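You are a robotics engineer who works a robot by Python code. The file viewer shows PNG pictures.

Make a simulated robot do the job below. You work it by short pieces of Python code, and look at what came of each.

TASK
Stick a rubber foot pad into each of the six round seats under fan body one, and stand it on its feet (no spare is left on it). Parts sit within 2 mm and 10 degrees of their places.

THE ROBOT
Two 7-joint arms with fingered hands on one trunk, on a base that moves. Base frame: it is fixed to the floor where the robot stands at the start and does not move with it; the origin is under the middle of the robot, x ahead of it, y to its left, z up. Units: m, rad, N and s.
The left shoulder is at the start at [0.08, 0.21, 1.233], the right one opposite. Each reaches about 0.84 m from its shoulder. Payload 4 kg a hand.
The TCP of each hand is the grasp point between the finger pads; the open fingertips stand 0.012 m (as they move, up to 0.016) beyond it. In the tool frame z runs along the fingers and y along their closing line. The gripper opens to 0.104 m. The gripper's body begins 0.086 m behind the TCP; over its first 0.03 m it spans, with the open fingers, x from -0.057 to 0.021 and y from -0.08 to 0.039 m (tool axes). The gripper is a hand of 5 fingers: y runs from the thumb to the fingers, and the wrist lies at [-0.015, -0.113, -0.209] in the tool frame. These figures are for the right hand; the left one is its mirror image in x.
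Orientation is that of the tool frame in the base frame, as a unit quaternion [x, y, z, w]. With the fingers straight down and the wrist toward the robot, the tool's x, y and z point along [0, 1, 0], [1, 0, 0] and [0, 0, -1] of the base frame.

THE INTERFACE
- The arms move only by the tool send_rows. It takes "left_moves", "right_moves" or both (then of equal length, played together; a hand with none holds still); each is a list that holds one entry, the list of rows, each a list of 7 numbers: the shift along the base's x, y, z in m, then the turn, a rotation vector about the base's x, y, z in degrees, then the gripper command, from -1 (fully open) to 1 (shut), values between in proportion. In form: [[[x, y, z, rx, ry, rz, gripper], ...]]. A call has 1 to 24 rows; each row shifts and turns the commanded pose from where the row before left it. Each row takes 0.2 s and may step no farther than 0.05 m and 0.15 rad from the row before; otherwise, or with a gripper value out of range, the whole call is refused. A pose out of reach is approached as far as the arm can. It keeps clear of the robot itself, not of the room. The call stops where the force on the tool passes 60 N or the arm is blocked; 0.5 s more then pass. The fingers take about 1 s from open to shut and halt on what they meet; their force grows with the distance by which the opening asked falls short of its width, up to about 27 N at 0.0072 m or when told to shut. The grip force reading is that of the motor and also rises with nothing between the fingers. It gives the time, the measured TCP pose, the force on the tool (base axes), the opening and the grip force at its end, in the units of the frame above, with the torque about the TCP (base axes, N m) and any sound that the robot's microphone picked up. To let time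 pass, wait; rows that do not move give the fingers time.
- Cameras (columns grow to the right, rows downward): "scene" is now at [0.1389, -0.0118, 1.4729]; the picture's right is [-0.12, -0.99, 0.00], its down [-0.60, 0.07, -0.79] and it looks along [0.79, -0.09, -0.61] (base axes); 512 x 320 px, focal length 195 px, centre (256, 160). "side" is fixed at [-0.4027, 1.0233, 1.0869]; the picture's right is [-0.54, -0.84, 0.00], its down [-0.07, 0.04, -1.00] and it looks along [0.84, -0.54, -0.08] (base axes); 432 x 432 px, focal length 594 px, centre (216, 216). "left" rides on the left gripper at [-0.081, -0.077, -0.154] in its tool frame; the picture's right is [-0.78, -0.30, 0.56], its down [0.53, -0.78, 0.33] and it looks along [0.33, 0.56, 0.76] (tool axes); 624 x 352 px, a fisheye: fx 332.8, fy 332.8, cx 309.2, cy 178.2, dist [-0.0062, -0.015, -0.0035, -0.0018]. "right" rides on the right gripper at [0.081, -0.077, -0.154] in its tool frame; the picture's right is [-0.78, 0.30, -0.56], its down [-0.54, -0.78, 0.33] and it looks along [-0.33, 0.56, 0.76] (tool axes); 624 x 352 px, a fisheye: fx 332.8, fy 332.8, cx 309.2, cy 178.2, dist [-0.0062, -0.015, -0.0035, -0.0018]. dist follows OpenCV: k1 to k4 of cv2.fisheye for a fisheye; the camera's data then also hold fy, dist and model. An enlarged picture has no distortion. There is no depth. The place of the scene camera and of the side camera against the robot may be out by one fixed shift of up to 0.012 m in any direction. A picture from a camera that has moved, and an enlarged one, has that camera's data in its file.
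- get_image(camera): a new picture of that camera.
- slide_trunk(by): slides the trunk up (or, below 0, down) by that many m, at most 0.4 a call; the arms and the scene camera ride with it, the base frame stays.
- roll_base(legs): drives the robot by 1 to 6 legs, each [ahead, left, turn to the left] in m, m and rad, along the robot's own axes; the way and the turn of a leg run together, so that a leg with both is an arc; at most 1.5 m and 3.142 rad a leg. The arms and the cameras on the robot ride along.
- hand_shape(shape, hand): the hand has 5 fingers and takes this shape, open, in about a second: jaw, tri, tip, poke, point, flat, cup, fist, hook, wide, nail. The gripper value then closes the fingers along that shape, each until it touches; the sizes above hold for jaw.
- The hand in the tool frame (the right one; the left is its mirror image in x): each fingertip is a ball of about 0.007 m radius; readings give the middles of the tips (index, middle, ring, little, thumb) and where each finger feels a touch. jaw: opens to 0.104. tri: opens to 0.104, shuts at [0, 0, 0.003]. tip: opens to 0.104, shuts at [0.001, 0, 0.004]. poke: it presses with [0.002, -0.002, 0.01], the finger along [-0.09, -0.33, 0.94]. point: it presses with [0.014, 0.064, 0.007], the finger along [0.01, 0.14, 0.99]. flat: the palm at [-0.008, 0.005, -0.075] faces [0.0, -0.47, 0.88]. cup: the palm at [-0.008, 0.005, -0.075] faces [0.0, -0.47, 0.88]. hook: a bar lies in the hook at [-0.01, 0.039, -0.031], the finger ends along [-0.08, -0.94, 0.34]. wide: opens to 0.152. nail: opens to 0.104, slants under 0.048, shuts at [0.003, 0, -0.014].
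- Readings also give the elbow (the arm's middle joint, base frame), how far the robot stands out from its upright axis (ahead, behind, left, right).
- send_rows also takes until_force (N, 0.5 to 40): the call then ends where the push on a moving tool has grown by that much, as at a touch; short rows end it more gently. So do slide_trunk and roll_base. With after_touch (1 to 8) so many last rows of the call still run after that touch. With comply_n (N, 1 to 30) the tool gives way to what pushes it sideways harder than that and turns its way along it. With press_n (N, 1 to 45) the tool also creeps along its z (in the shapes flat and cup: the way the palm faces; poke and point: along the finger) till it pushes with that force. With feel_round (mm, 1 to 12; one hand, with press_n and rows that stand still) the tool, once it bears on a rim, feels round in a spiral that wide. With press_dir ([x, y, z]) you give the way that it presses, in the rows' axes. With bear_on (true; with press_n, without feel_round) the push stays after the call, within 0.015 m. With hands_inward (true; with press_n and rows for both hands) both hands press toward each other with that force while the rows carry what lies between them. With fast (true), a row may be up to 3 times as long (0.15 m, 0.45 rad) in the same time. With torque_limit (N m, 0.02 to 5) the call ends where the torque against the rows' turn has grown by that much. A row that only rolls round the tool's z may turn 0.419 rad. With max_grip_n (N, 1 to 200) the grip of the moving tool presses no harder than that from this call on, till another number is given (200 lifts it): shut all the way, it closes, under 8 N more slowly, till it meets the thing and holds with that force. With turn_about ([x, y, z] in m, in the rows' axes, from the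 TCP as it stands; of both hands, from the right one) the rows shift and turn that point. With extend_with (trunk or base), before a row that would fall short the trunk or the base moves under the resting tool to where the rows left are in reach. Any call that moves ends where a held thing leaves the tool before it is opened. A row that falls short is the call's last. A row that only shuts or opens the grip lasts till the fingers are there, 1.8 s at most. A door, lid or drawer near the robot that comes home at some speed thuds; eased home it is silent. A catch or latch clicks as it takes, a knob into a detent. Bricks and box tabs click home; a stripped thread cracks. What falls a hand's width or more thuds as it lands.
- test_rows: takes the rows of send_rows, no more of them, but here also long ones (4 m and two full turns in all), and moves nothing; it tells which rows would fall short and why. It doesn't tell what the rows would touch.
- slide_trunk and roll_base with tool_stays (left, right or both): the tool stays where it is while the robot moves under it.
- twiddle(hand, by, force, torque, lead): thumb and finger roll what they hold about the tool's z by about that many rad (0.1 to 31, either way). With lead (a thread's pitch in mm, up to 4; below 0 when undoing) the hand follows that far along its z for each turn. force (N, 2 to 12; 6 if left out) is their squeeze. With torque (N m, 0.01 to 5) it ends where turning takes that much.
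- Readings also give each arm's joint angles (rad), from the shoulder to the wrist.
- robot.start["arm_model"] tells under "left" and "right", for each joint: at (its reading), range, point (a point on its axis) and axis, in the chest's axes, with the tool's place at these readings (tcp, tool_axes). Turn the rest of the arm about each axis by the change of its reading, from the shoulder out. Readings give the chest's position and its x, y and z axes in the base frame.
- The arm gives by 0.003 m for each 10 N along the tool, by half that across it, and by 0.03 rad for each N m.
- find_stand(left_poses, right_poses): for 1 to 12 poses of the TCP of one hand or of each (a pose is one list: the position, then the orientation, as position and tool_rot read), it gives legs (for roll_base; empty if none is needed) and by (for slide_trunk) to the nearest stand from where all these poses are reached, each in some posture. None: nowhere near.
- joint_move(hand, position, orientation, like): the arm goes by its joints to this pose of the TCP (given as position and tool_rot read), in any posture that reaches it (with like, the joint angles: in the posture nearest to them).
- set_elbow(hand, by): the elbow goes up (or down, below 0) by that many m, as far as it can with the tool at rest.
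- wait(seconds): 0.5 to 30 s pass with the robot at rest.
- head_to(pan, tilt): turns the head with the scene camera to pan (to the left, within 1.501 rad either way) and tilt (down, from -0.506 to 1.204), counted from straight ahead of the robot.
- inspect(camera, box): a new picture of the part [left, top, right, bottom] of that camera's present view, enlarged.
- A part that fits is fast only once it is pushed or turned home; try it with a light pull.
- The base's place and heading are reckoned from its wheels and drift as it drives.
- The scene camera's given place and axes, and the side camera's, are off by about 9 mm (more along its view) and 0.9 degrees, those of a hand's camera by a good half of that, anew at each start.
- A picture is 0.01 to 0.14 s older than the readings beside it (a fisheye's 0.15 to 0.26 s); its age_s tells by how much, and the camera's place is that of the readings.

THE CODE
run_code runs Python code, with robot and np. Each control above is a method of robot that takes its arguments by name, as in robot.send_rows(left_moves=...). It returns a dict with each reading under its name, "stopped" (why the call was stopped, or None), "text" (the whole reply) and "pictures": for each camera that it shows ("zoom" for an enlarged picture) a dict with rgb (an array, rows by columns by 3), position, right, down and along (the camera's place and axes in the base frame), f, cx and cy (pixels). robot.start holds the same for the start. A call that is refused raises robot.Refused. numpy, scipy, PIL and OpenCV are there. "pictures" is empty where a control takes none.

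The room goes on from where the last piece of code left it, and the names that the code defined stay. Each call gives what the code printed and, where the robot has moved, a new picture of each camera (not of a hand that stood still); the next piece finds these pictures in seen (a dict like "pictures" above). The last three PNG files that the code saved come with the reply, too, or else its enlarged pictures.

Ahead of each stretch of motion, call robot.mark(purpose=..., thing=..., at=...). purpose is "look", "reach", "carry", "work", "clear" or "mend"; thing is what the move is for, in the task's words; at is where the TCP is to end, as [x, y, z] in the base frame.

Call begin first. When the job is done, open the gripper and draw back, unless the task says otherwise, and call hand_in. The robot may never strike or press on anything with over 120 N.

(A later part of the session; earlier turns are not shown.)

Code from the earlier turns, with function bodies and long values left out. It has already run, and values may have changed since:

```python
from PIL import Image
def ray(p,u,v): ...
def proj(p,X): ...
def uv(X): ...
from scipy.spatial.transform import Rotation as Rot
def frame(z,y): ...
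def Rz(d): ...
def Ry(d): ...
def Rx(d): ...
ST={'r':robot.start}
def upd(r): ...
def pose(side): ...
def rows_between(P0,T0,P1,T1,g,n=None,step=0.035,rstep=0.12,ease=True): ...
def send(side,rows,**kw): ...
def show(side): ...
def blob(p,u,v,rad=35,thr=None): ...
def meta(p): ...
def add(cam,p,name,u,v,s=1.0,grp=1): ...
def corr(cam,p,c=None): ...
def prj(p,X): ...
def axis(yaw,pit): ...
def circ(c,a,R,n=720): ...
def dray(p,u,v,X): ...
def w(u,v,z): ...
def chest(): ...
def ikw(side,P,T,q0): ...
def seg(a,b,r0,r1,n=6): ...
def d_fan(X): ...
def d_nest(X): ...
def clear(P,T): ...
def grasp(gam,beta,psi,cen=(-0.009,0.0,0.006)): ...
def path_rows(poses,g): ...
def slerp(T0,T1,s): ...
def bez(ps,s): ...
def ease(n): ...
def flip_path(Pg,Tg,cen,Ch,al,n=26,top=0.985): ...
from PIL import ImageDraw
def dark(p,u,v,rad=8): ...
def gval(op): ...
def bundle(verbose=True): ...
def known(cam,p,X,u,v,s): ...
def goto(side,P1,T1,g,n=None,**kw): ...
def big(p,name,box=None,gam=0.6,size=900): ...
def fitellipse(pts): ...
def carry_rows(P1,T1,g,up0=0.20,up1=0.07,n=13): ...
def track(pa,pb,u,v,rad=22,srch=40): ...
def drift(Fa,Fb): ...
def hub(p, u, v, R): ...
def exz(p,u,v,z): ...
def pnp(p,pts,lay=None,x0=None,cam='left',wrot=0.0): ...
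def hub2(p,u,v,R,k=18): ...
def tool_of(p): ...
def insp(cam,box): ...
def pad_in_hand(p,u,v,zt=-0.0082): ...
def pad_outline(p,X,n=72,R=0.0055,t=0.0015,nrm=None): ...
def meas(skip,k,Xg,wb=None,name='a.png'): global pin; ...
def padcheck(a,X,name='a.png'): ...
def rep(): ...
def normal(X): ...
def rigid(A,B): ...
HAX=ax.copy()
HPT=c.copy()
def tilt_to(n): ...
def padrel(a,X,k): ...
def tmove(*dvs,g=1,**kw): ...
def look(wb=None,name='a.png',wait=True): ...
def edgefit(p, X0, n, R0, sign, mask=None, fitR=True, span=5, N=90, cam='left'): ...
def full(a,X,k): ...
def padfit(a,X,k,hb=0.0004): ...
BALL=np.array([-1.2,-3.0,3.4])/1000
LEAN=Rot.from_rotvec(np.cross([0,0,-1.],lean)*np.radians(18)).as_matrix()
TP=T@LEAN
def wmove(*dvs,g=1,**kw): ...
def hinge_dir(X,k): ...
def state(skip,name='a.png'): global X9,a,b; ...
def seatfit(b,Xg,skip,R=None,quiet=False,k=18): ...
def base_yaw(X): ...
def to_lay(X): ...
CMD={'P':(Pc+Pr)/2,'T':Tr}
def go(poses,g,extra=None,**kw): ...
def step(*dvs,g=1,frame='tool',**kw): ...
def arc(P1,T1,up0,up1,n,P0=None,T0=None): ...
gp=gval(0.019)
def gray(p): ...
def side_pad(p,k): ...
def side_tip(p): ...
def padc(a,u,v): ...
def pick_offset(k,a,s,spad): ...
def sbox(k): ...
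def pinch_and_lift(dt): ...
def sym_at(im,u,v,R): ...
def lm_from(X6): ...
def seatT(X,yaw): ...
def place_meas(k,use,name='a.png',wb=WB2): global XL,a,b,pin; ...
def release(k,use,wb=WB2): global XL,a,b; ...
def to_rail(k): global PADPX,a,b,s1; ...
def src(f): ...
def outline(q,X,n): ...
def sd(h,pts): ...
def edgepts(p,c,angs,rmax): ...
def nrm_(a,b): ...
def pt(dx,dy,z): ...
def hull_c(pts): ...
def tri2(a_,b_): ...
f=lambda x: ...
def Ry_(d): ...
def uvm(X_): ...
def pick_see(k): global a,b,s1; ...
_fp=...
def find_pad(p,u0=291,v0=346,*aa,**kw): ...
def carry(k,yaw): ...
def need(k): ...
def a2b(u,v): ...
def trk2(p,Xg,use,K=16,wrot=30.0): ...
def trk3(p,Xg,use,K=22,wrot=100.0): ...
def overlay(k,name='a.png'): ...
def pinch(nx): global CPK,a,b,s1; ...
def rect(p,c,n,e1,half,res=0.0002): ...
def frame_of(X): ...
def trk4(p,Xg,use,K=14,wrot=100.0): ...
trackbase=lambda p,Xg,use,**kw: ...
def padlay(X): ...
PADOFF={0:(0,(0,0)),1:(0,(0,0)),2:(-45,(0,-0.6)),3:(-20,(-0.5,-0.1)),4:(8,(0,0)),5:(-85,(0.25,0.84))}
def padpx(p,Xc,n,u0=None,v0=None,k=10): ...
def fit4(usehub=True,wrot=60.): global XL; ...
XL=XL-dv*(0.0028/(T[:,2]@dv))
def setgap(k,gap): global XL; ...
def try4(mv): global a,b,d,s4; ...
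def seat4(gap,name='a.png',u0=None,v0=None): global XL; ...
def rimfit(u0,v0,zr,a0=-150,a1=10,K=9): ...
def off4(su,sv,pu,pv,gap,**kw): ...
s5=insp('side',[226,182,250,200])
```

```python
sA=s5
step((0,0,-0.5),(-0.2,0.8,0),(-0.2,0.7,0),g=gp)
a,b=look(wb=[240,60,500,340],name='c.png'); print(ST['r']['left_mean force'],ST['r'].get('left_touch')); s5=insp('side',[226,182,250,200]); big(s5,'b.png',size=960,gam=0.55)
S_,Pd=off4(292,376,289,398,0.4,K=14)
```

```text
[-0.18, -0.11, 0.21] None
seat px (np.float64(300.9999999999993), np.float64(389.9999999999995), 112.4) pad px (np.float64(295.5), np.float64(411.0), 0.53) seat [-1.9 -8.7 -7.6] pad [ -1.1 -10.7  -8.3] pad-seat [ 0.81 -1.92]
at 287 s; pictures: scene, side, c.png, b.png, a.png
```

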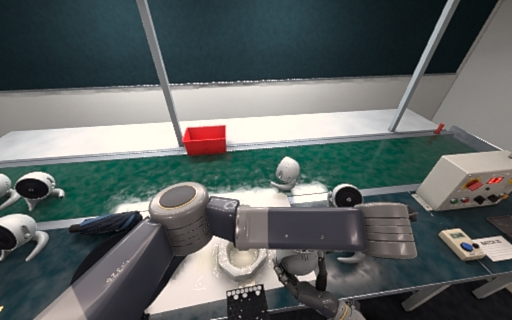

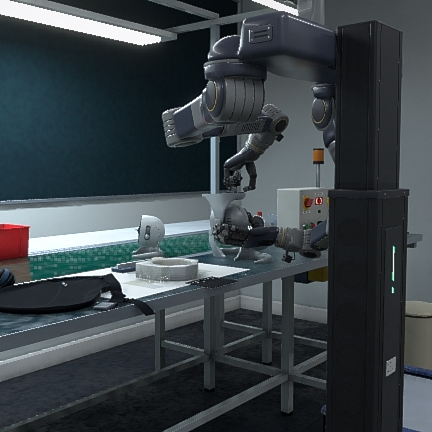

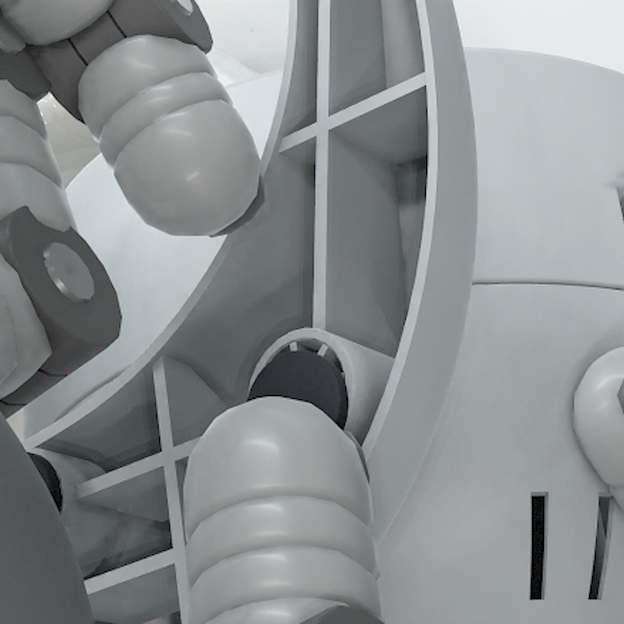

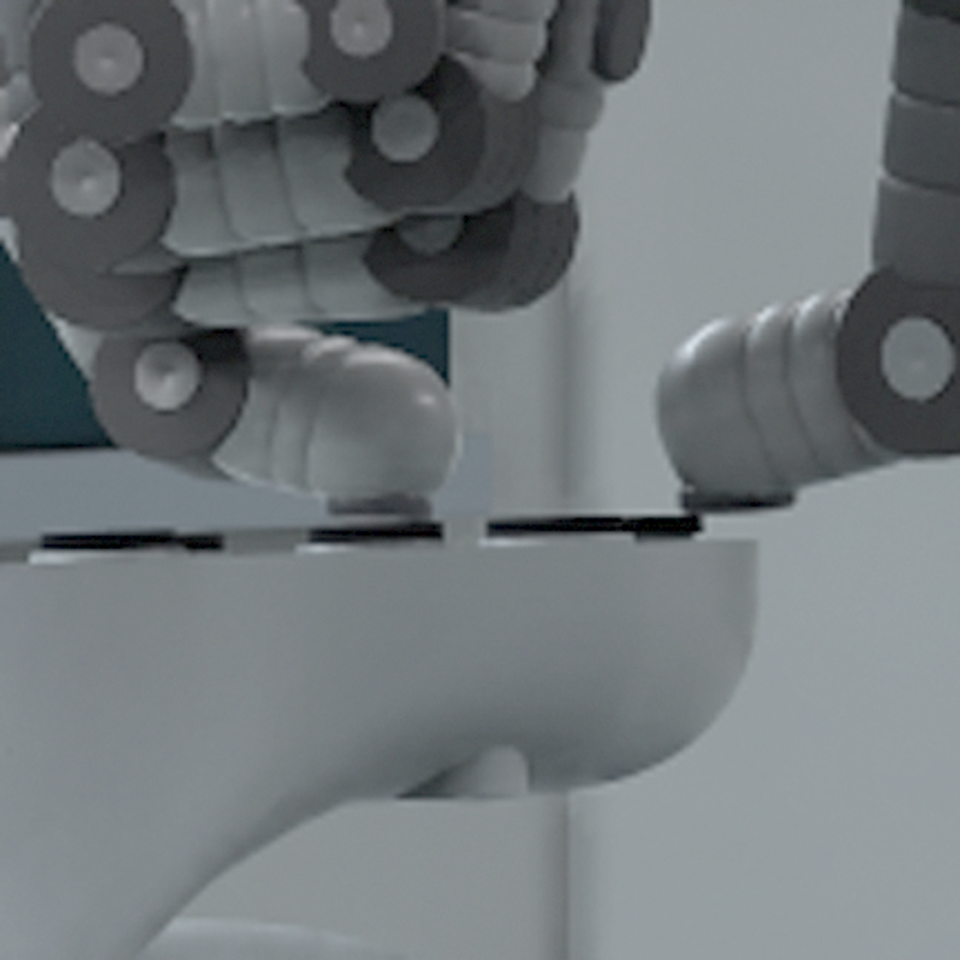

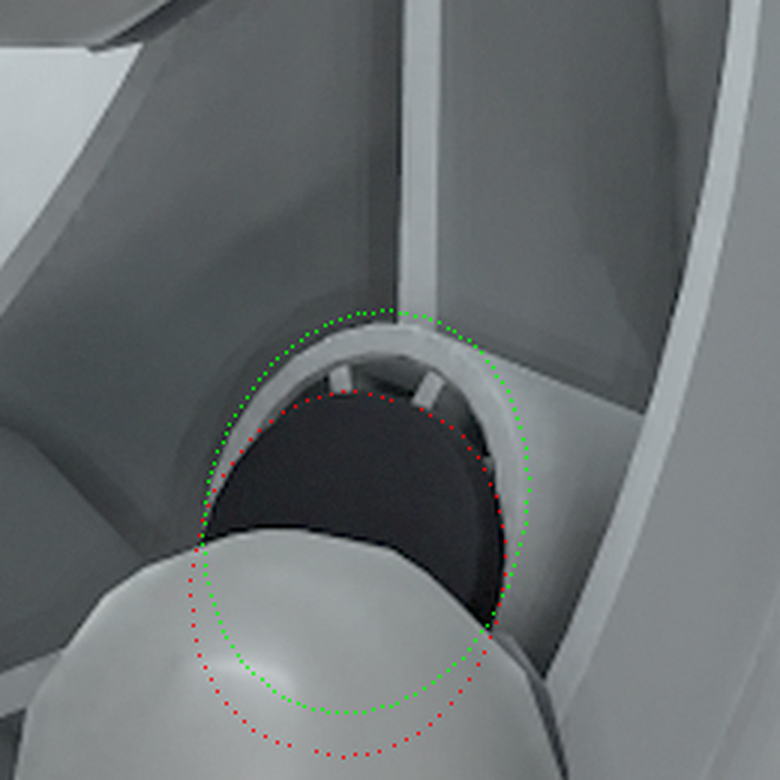

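```python
step((0.3,-2.2,0),(0,0,0.6),g=gp)
s5=insp('side',[226,182,250,200])
step((0,1.2,0),(-0.4,1.3,0),g=gp)
a,b=look(wb=[240,60,500,340],name='c.png'); print(ST['r']['left_mean force'],ST['r'].get('left_touch')); s5=insp('side',[226,182,250,200]); big(s5,'b.png',size=960,gam=0.55)
S_,Pd=off4(298,394,294,402,0.4,K=14)
```

```text
[-0.08, -0.02, 0.31] None
seat px (np.float64(299.49999999999955), np.float64(386.4999999999995), 119.1) pad px (np.float64(291.0), np.float64(405.5), 0.59) seat [-1.8 -8.4 -7.6] pad [ -0.8 -10.   -8.3] pad-seat [ 1.06 -1.59]
at 289 s; pictures: scene, side, c.png, b.png, a.png
```

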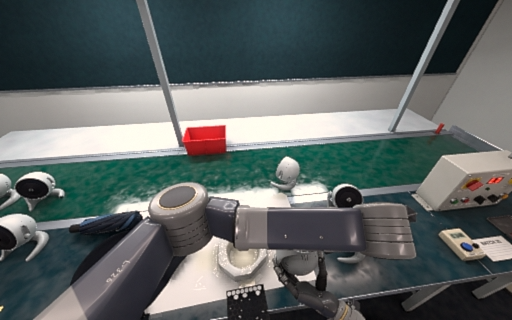

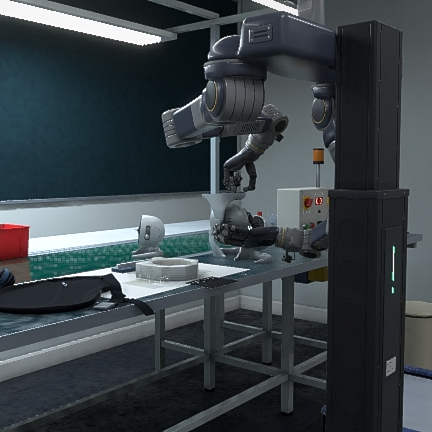

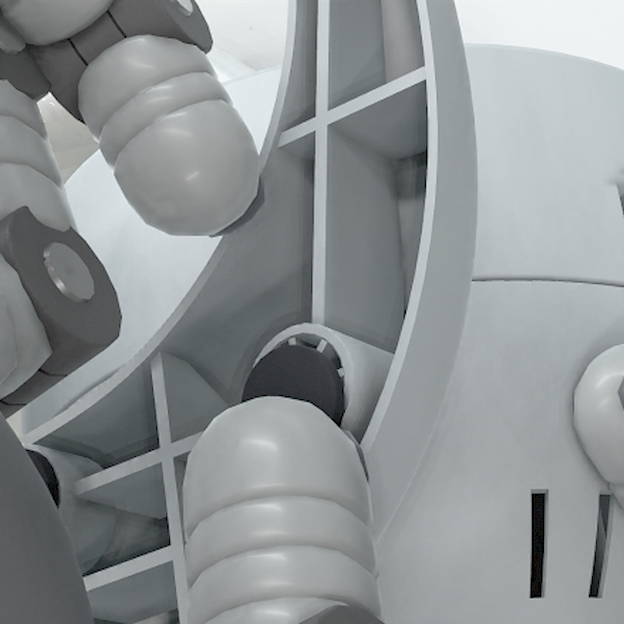

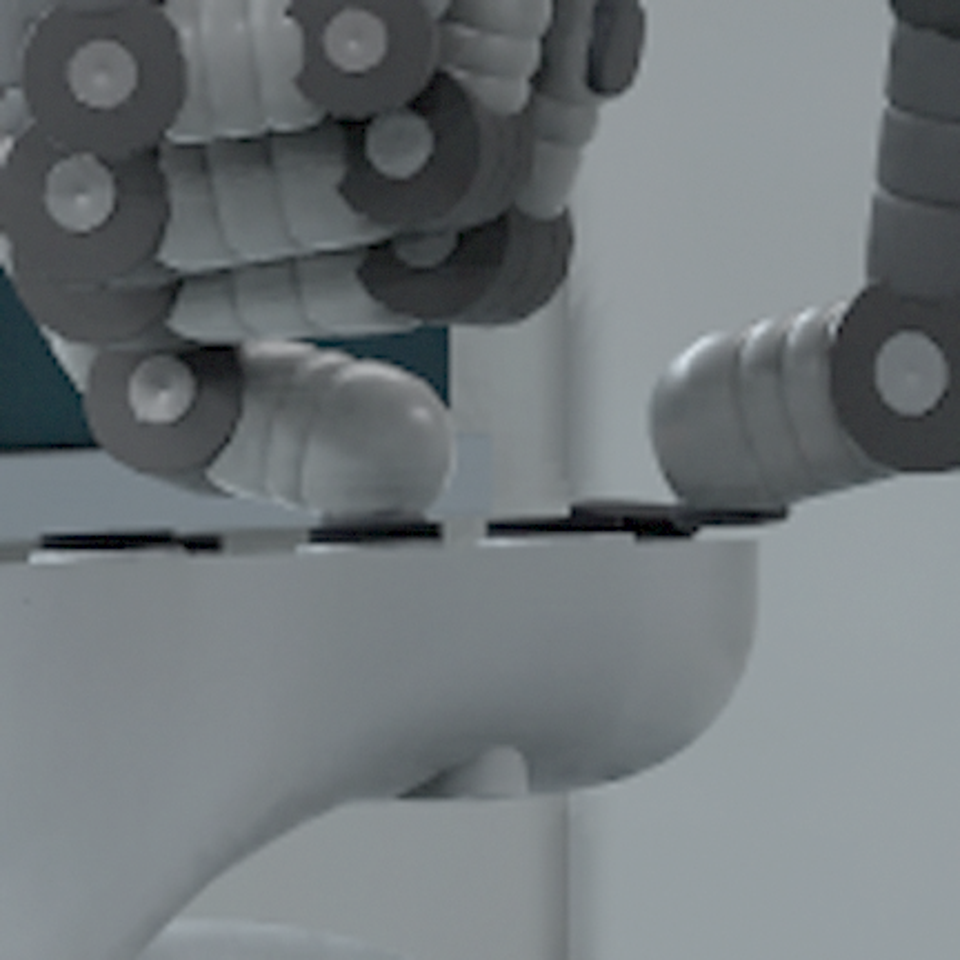

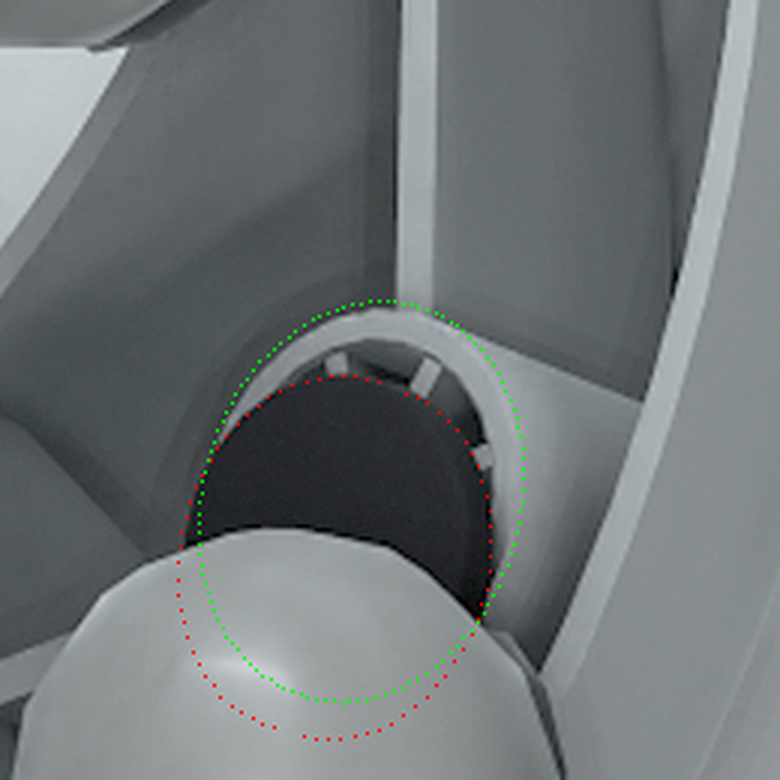

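```python
def Rx_(d): return Rot.from_euler('x',d,degrees=True).as_matrix()
g34=gval(0.034)
step((0,-0.5,-2.5),g=gp)
T0_=CMD['T'].copy(); P0_=CMD['P'].copy(); TN=T0_.copy()
tip0=P0_+T0_@np.array([-0.002,-0.012,-0.007]); T1_=T0_@Rx_(6)
tip1=tip0+T0_@np.array([0,-0.002,-0.001]); P1=tip1-T1_@np.array([-0.002,-0.0195,-0.007])
print(T0_.T@(P1-P0_),(T0_.T@T1_)[:,1])
r=go([((P0_+P1)/2,T0_@Rx_(3)),(P1,T1_),(P1,T1_)],g34); print(r['stopped'])
a,b=look(wb=[240,60,500,340],name='a.png'); show('left'); s5=insp('side',[222,180,252,202]); big(s5,'b.png',size=960,gam=0.55)
```

```text
[0.     0.0047 0.001 ] [0.     0.9945 0.1045]
None
left {'position': [1.0389, 0.0328, 1.0093], 'tool_rot': [0.505, 0.861, -0.051, -0.039], 'wrist_force': [-0.1, -0.2, 0.2], 'mean force': [0.1, 0.11, -0.63], 'ft_torque': [0.01, 0.0, 0.0], 'opening': 0.0338, 'grip_force': 0.2, 'shape': 'nail', 'fingertips': [[-0.0019, 0.024, -0.0143], [0.0094, -0.0037, -0.0479], [0.0245, -0.0083, -0.0553], [0.0364, -0.0079, -0.0624], [-0.001, -0.0257, -0.0152]], 'joint angles': [-0.473, 1.424, -1.363, 1.248, 0.853, -1.871, 1.77], 'elbow': [0.9184, 0.2938, 1.1857]}
at 291 s; pictures: scene, left, side, a.png, b.png
```

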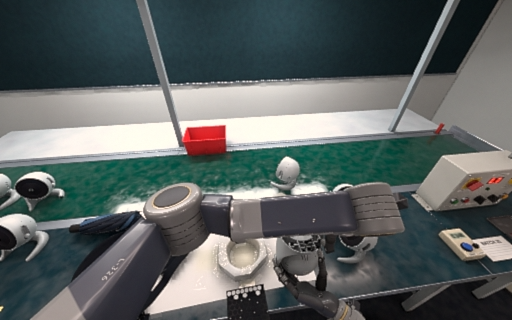

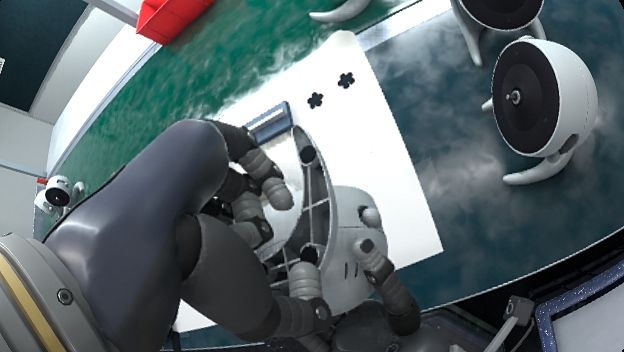

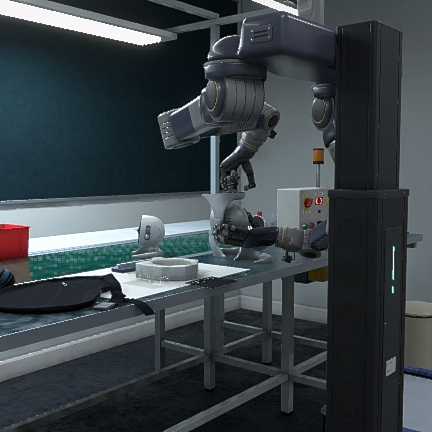

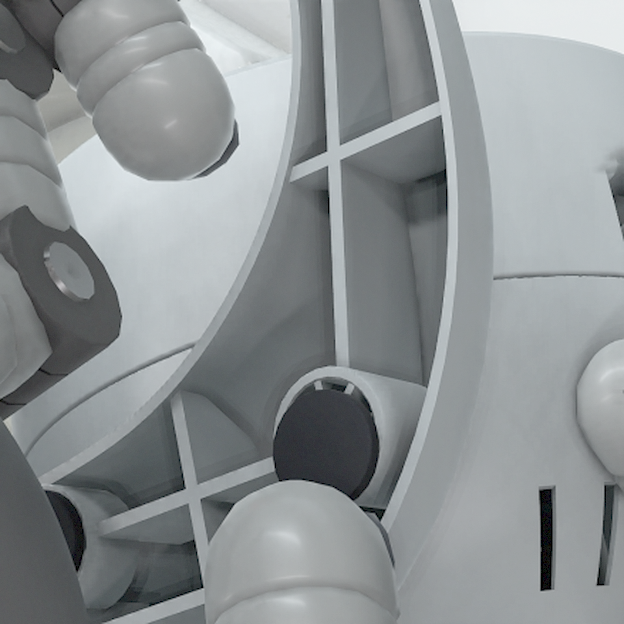

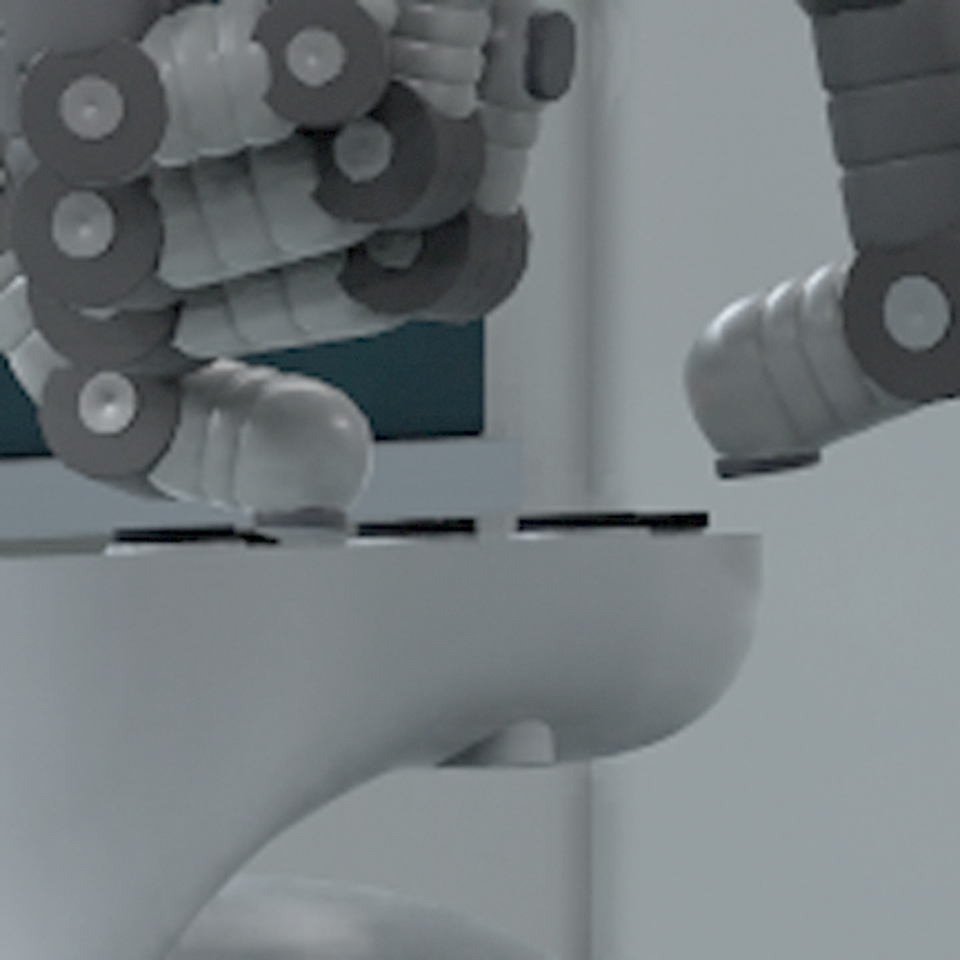

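```python
def stepN(*dvs,g=g34,**kw):
    P=CMD['P'].copy(); ps=[]
    for dv in dvs: P=P+TN@np.array(dv,float)/1000; ps.append((P,CMD['T']))
    return go(ps,g,**kw)
stepN((0,-0.3,2.5),(0,0,1.5))
a,b=look(wb=[240,60,500,340],name='a.png'); print(ST['r']['left_mean force'],ST['r'].get('left_touch')); s5=insp('side',[222,180,252,202]); big(s5,'b.png',size=960,gam=0.55)
```

```text
[0.21, -0.07, -0.33] None
at 292 s; pictures: scene, left, side, a.png, b.png
```

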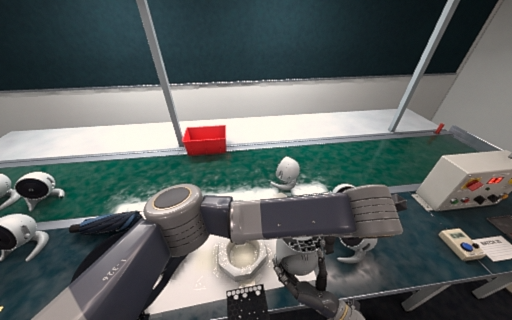

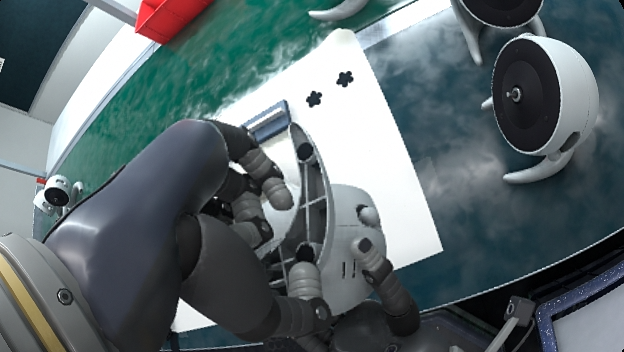

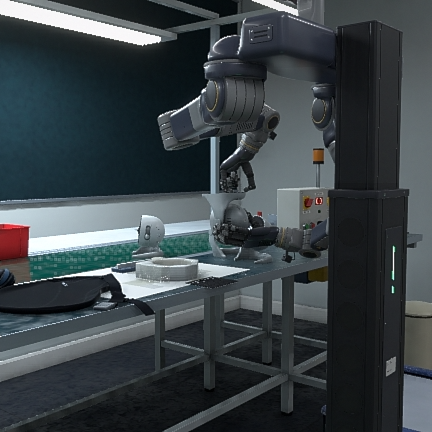

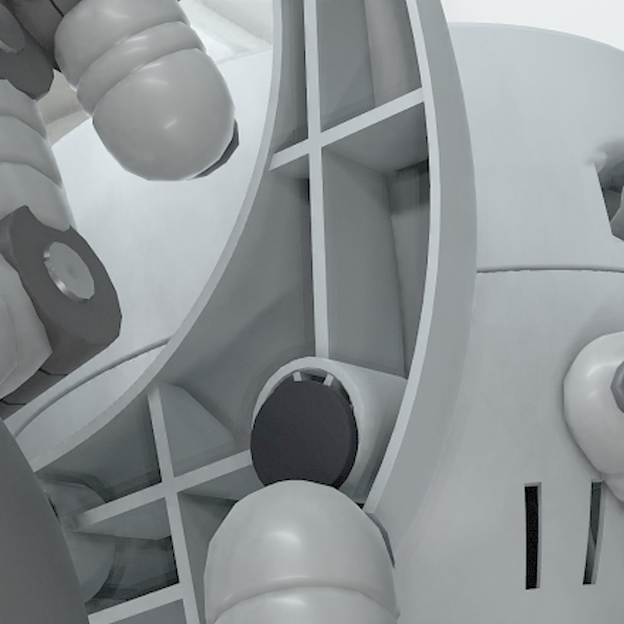

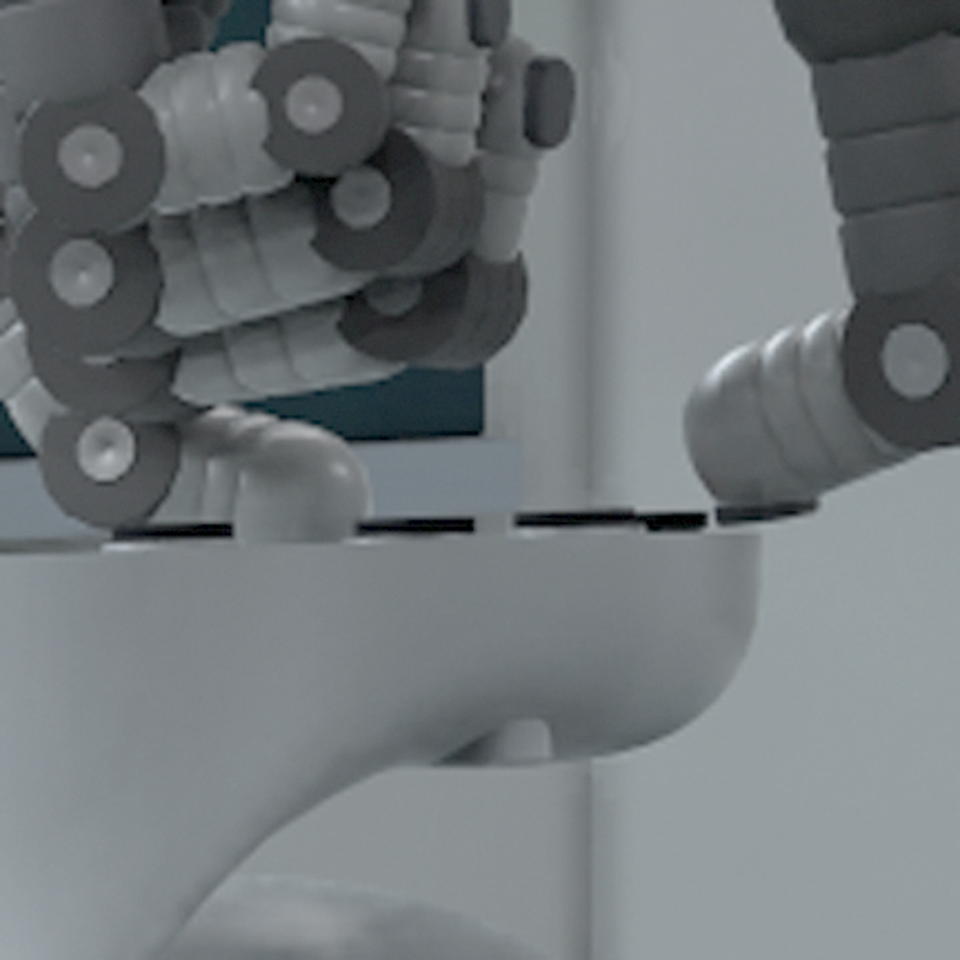

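```python
def off5(su,sv,pu,pv,ref,K=12,a0=-150,a1=10):
    P,T=tool_of(a); n=normal(XL[:6]); q=corr('left',a); O=P+T@np.array(ref)/1000
    def hit(u,v,h):
        o_,d_=ray(q,u,v); return o_+d_*((O+n*h-o_)@n)/(d_@n)
    zr=(T.T@(hit(su,sv,0)-P))[2]; s_=rimfit(su,sv,zr,K=K,a0=a0,a1=a1); S_=hit(s_[0],s_[1],0)
    p_=_fp(a,int(pu),int(pv),X=hit(pu,pv,0.00075),nrm=n+1e-6,k=K); Pd=hit(p_[0],p_[1],0.00075)
    big(a,'a.png',size=624); im=Image.open('a.png'); dr_=ImageDraw.Draw(im)
    for x,y in prj(q,circ(S_,n+1e-7,0.00627,120)): dr_.point((x,y),fill=(0,255,0))
    for x,y in pad_outline(a,Pd,nrm=n+1e-6): dr_.point((x,y),fill=(255,0,0))
    im.crop((int(su)-130,int(sv)-130,int(su)+130,int(sv)+130)).resize((780,780),Image.LANCZOS).save('a.png')
    print('seat px',np.round(s_,1),'pad px',p_,'pad-seat',(TN.T@(Pd-S_)*1000).round(2)[:2]); return S_,Pd
off5(308,420,304,434,(-2,-20,-7.2))
stepN((0,1.4,-0.1),(-0.4,1.2,0))
a,b=look(wb=[240,60,500,340],name='c.png'); print(ST['r']['left_mean force'],ST['r'].get('left_touch')); s5=insp('side',[222,180,252,202]); big(s5,'b.png',size=960,gam=0.55)
S_,Pd=off5(316,442,310,448,(-2,-20,-7.2))
```

```text
seat px [308.5 424.  131.3] pad px (np.float64(303.0), np.float64(442.5), 0.56) pad-seat [ 0.8  -1.53]
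[-0.06, -0.36, 0.08] None
seat px [317.5 453.5 123.4] pad px (np.float64(319.5), np.float64(459.5), 0.4) pad-seat [-0.4  -0.84]
at 294 s; pictures: scene, side, c.png, b.png, a.png
```

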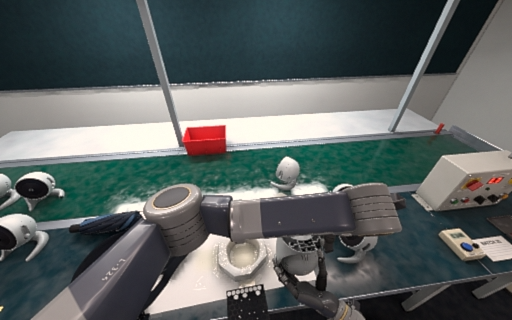

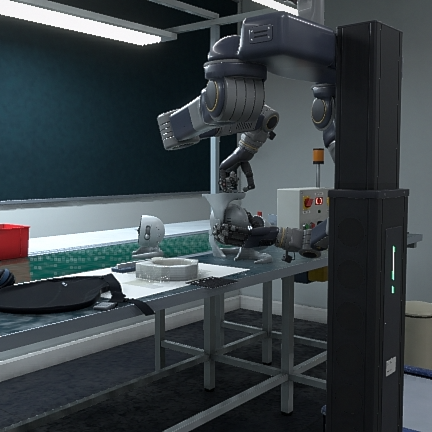

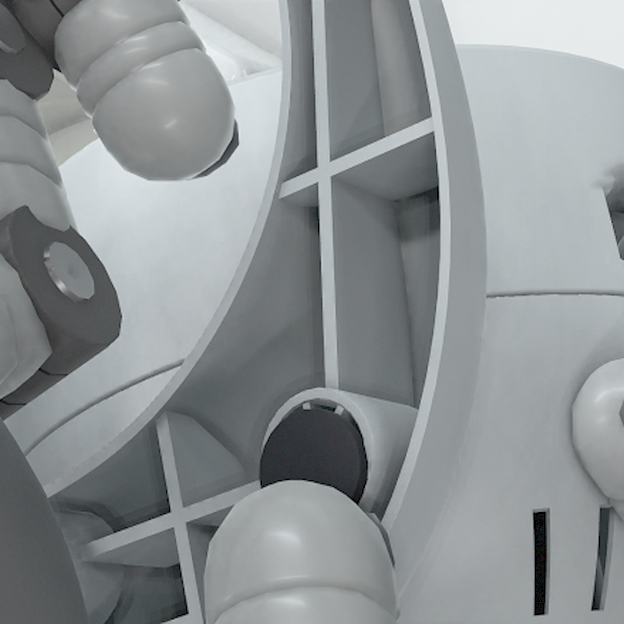

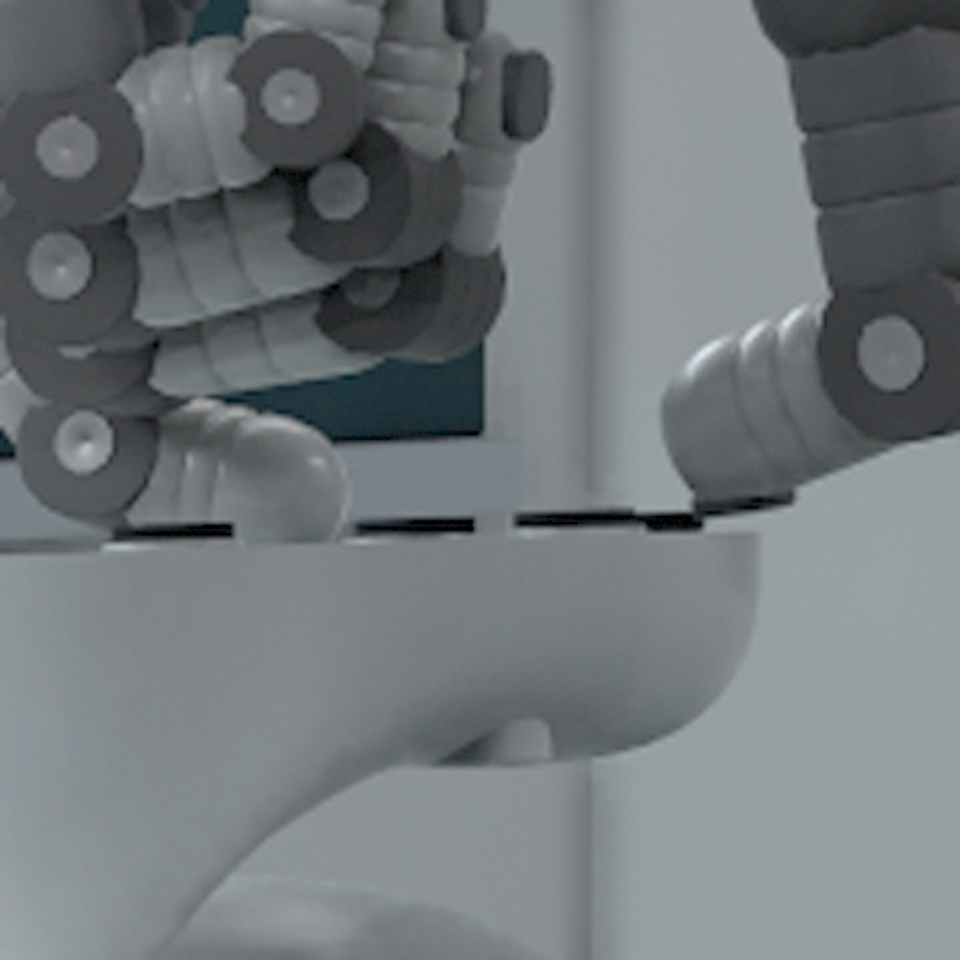

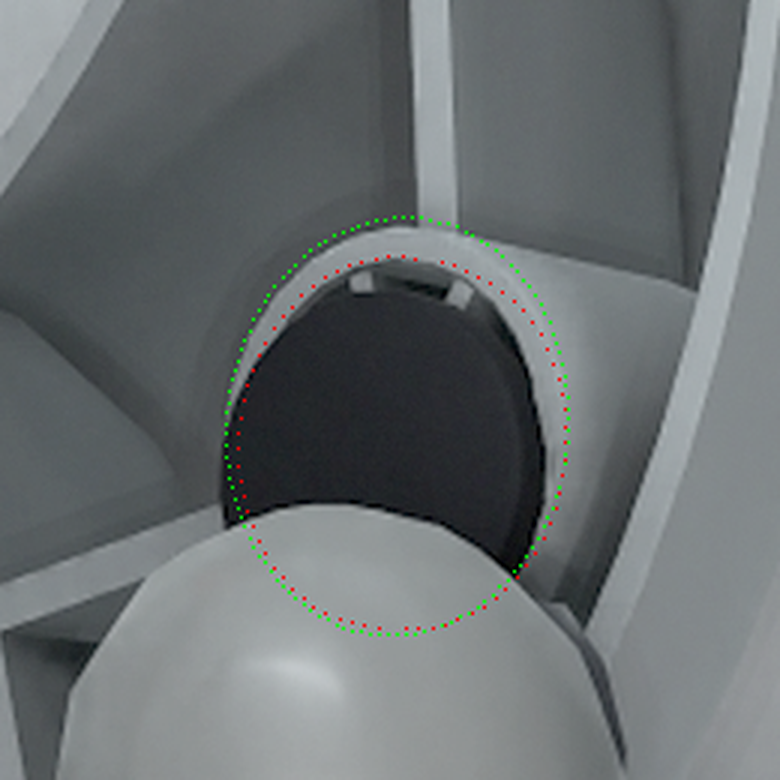

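```python
stepN((0,-0.0,0.4),(-0.3,1.2,0.1))
a,b=look(wb=[240,60,500,340],name='c.png'); print(ST['r']['left_mean force'],ST['r'].get('left_touch')); s5=insp('side',[222,180,252,202]); big(s5,'b.png',size=960,gam=0.55)
S_,Pd=off5(316,464,311,470,(-2,-20,-7.2),K=9)
```

```text
[-0.05, -0.23, 0.12] None
seat px [313.  455.  126.5] pad px (np.float64(308.5), np.float64(465.5), 0.75) pad-seat [ 0.41 -0.89]
at 295 s; pictures: scene, side, c.png, b.png, a.png
```

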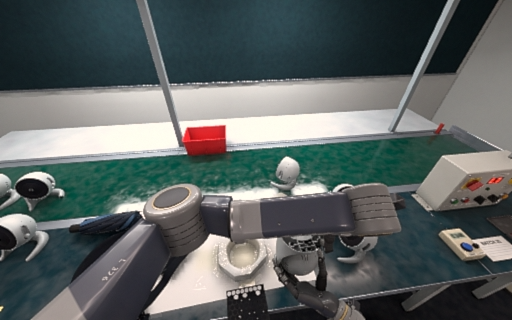

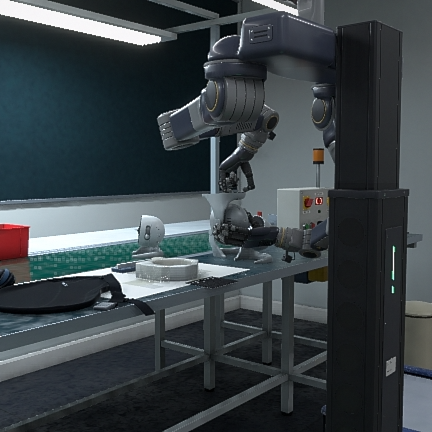

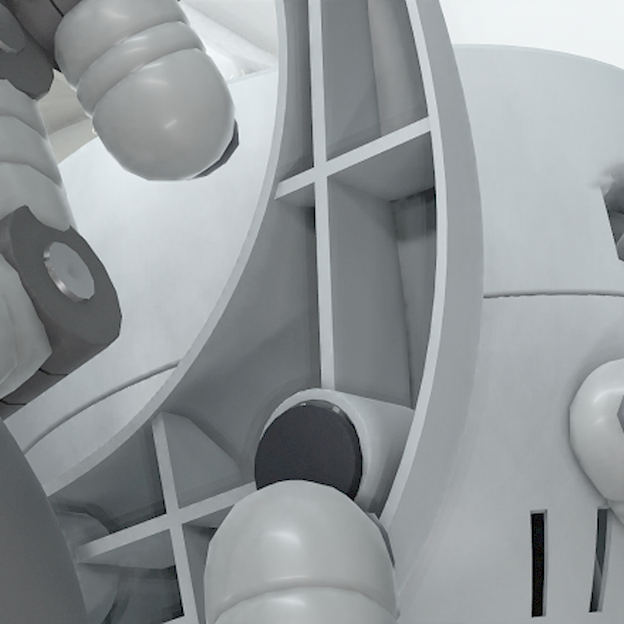

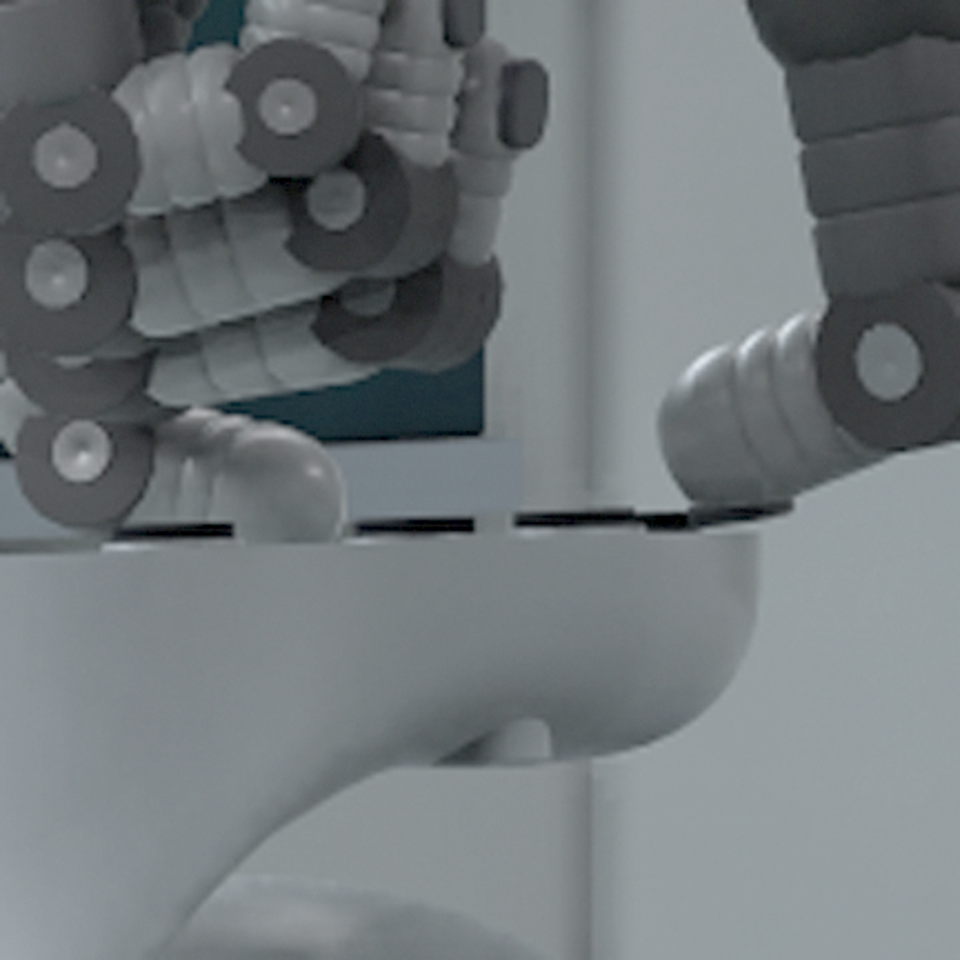

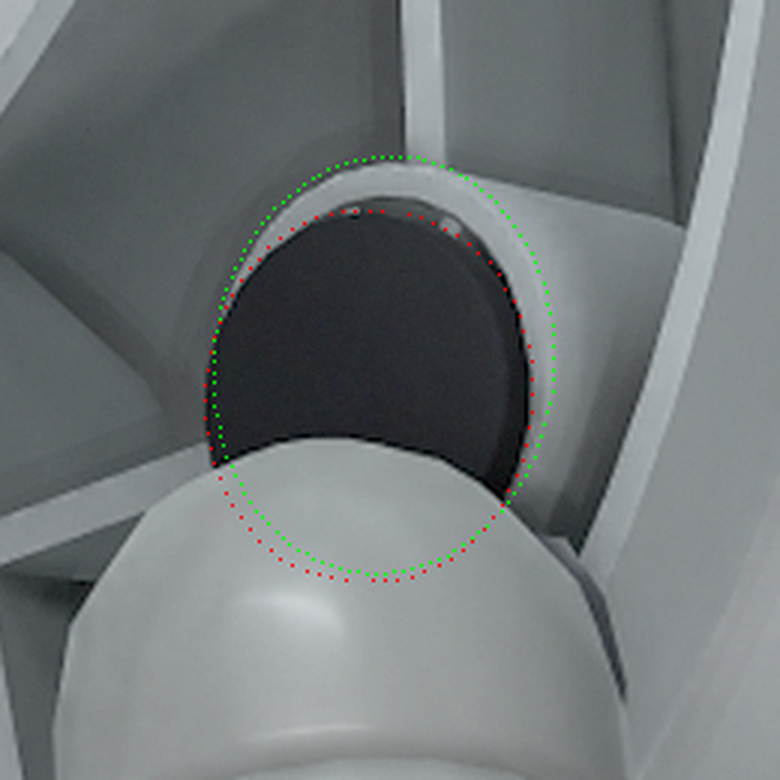

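```python
print(np.degrees(Rot.from_matrix(LEAN).as_rotvec()),BALL,HPT,HAX,TP.round(3))
PADOFF[4]=(8,(0.35,-0.8))
XL=XL+(S_-normal(XL[:6])*0.0004-XL[4]); print(XL[4],XL[2],normal(XL[:6]))
TPk=seatT(XL,-25)@LEAN
Ph=XL[4]+np.array([0,0,0.036])-TPk@BALL
robot.mark(purpose='reach',thing='rubber foot pad',at=[float(x) for x in Ph-[0,0,0.027]])
P0_=CMD['P'].copy(); T0_=CMD['T'].copy(); Pb=P0_+TN@np.array([0,-0.0015,-0.0003]); Pu=Pb+np.array([0,0,0.012])
ps=[(Pb,T0_),(Pb+[0,0,0.004],T0_),(Pu,T0_)]+arc(Ph,TPk,np.array([0,0,0.02]),np.array([0,0,0.004]),7,P0=Pu,T0=T0_)
for p,T_ in ps: print(uv(p))
print(robot.test_rows(left_moves=[path_rows([(CMD['P'],CMD['T'])]+ps,g34)])['text'])
```

```text
[-16.5073  -7.1771   0.    ] [-0.0012 -0.003   0.0034] [1.0333 0.0688 0.9106] [-0.3268  0.9448  0.0235] [[ 0.331  0.941  0.067]
 [ 0.916 -0.303 -0.264]
 [-0.228  0.149 -0.962]]
[1.0326 0.0261 1.0134] [1.0196 0.0601 1.0138] [0.0371 0.004  0.9993]
[ 1.003 -0.292  1.002]
[ 1.003 -0.292  1.006]
[ 1.003 -0.292  1.014]
[ 1.002 -0.292  1.019]
[ 1.001 -0.292  1.029]
[ 0.999 -0.293  1.038]
[ 0.996 -0.293  1.046]
[ 0.994 -0.293  1.052]
[ 0.993 -0.294  1.054]
[ 0.993 -0.294  1.053]
every row is in reach
left fingertips at the last pose, as now bent (base frame): [[1.052, 0.027, 1.076], [1.018, 0.044, 1.099], [1.014, 0.062, 1.103], [1.013, 0.073, 1.109], [1.004, 0.03, 1.064]]
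at 295 s; pictures: scene, side
```

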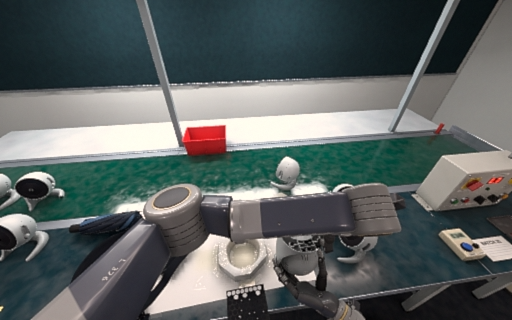

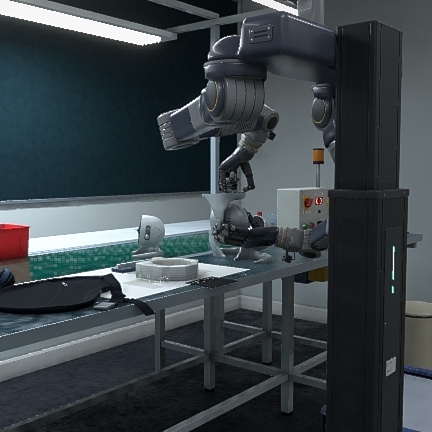

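```python
r=go(ps,g34); print(r['stopped'])
r=upd(robot.hand_shape(shape='poke',hand='left')); print(r['stopped'])
a,b=look(wb=[240,60,500,340],name='a.png'); big(b,'b.png',size=936); show('left'); print((prj(corr('left',b),np.r_[XL,padlay(XL)])*1.5).round(0))
```

```text
None
None
left {'position': [1.0324, 0.0296, 1.0563], 'tool_rot': [0.727, 0.672, 0.04, 0.135], 'wrist_force': [0.3, 0.3, -0.2], 'mean force': [0.02, -0.05, 0.29], 'ft_torque': [0.02, -0.01, -0.03], 'opening': 0.0001, 'grip_force': 0.1, 'shape': 'poke', 'fingertips': [[-0.0022, 0.0012, 0.0032], [0.0082, -0.0034, -0.0471], [0.0243, -0.007, -0.0552], [0.0369, -0.0079, -0.062], [-0.0061, -0.0018, -0.0407]], 'joint angles': [-0.202, 1.468, -1.504, 1.777, 0.579, -1.545, 1.599], 'elbow': [0.9187, 0.3744, 1.1995]}
[[ 15. 728.]
 [123. 857.]
 [233. 744.]
 [271. 803.]
 [339. 632.]
 [263. 478.]
 [180. 805.]
 [292. 689.]
 [303. 554.]
 [256. 777.]
 [ 12. 727.]
 [120. 856.]
 [230. 745.]
 [271. 800.]
 [338. 632.]
 [262. 474.]]
at 299 s; pictures: scene, left, side, a.png, b.png
```

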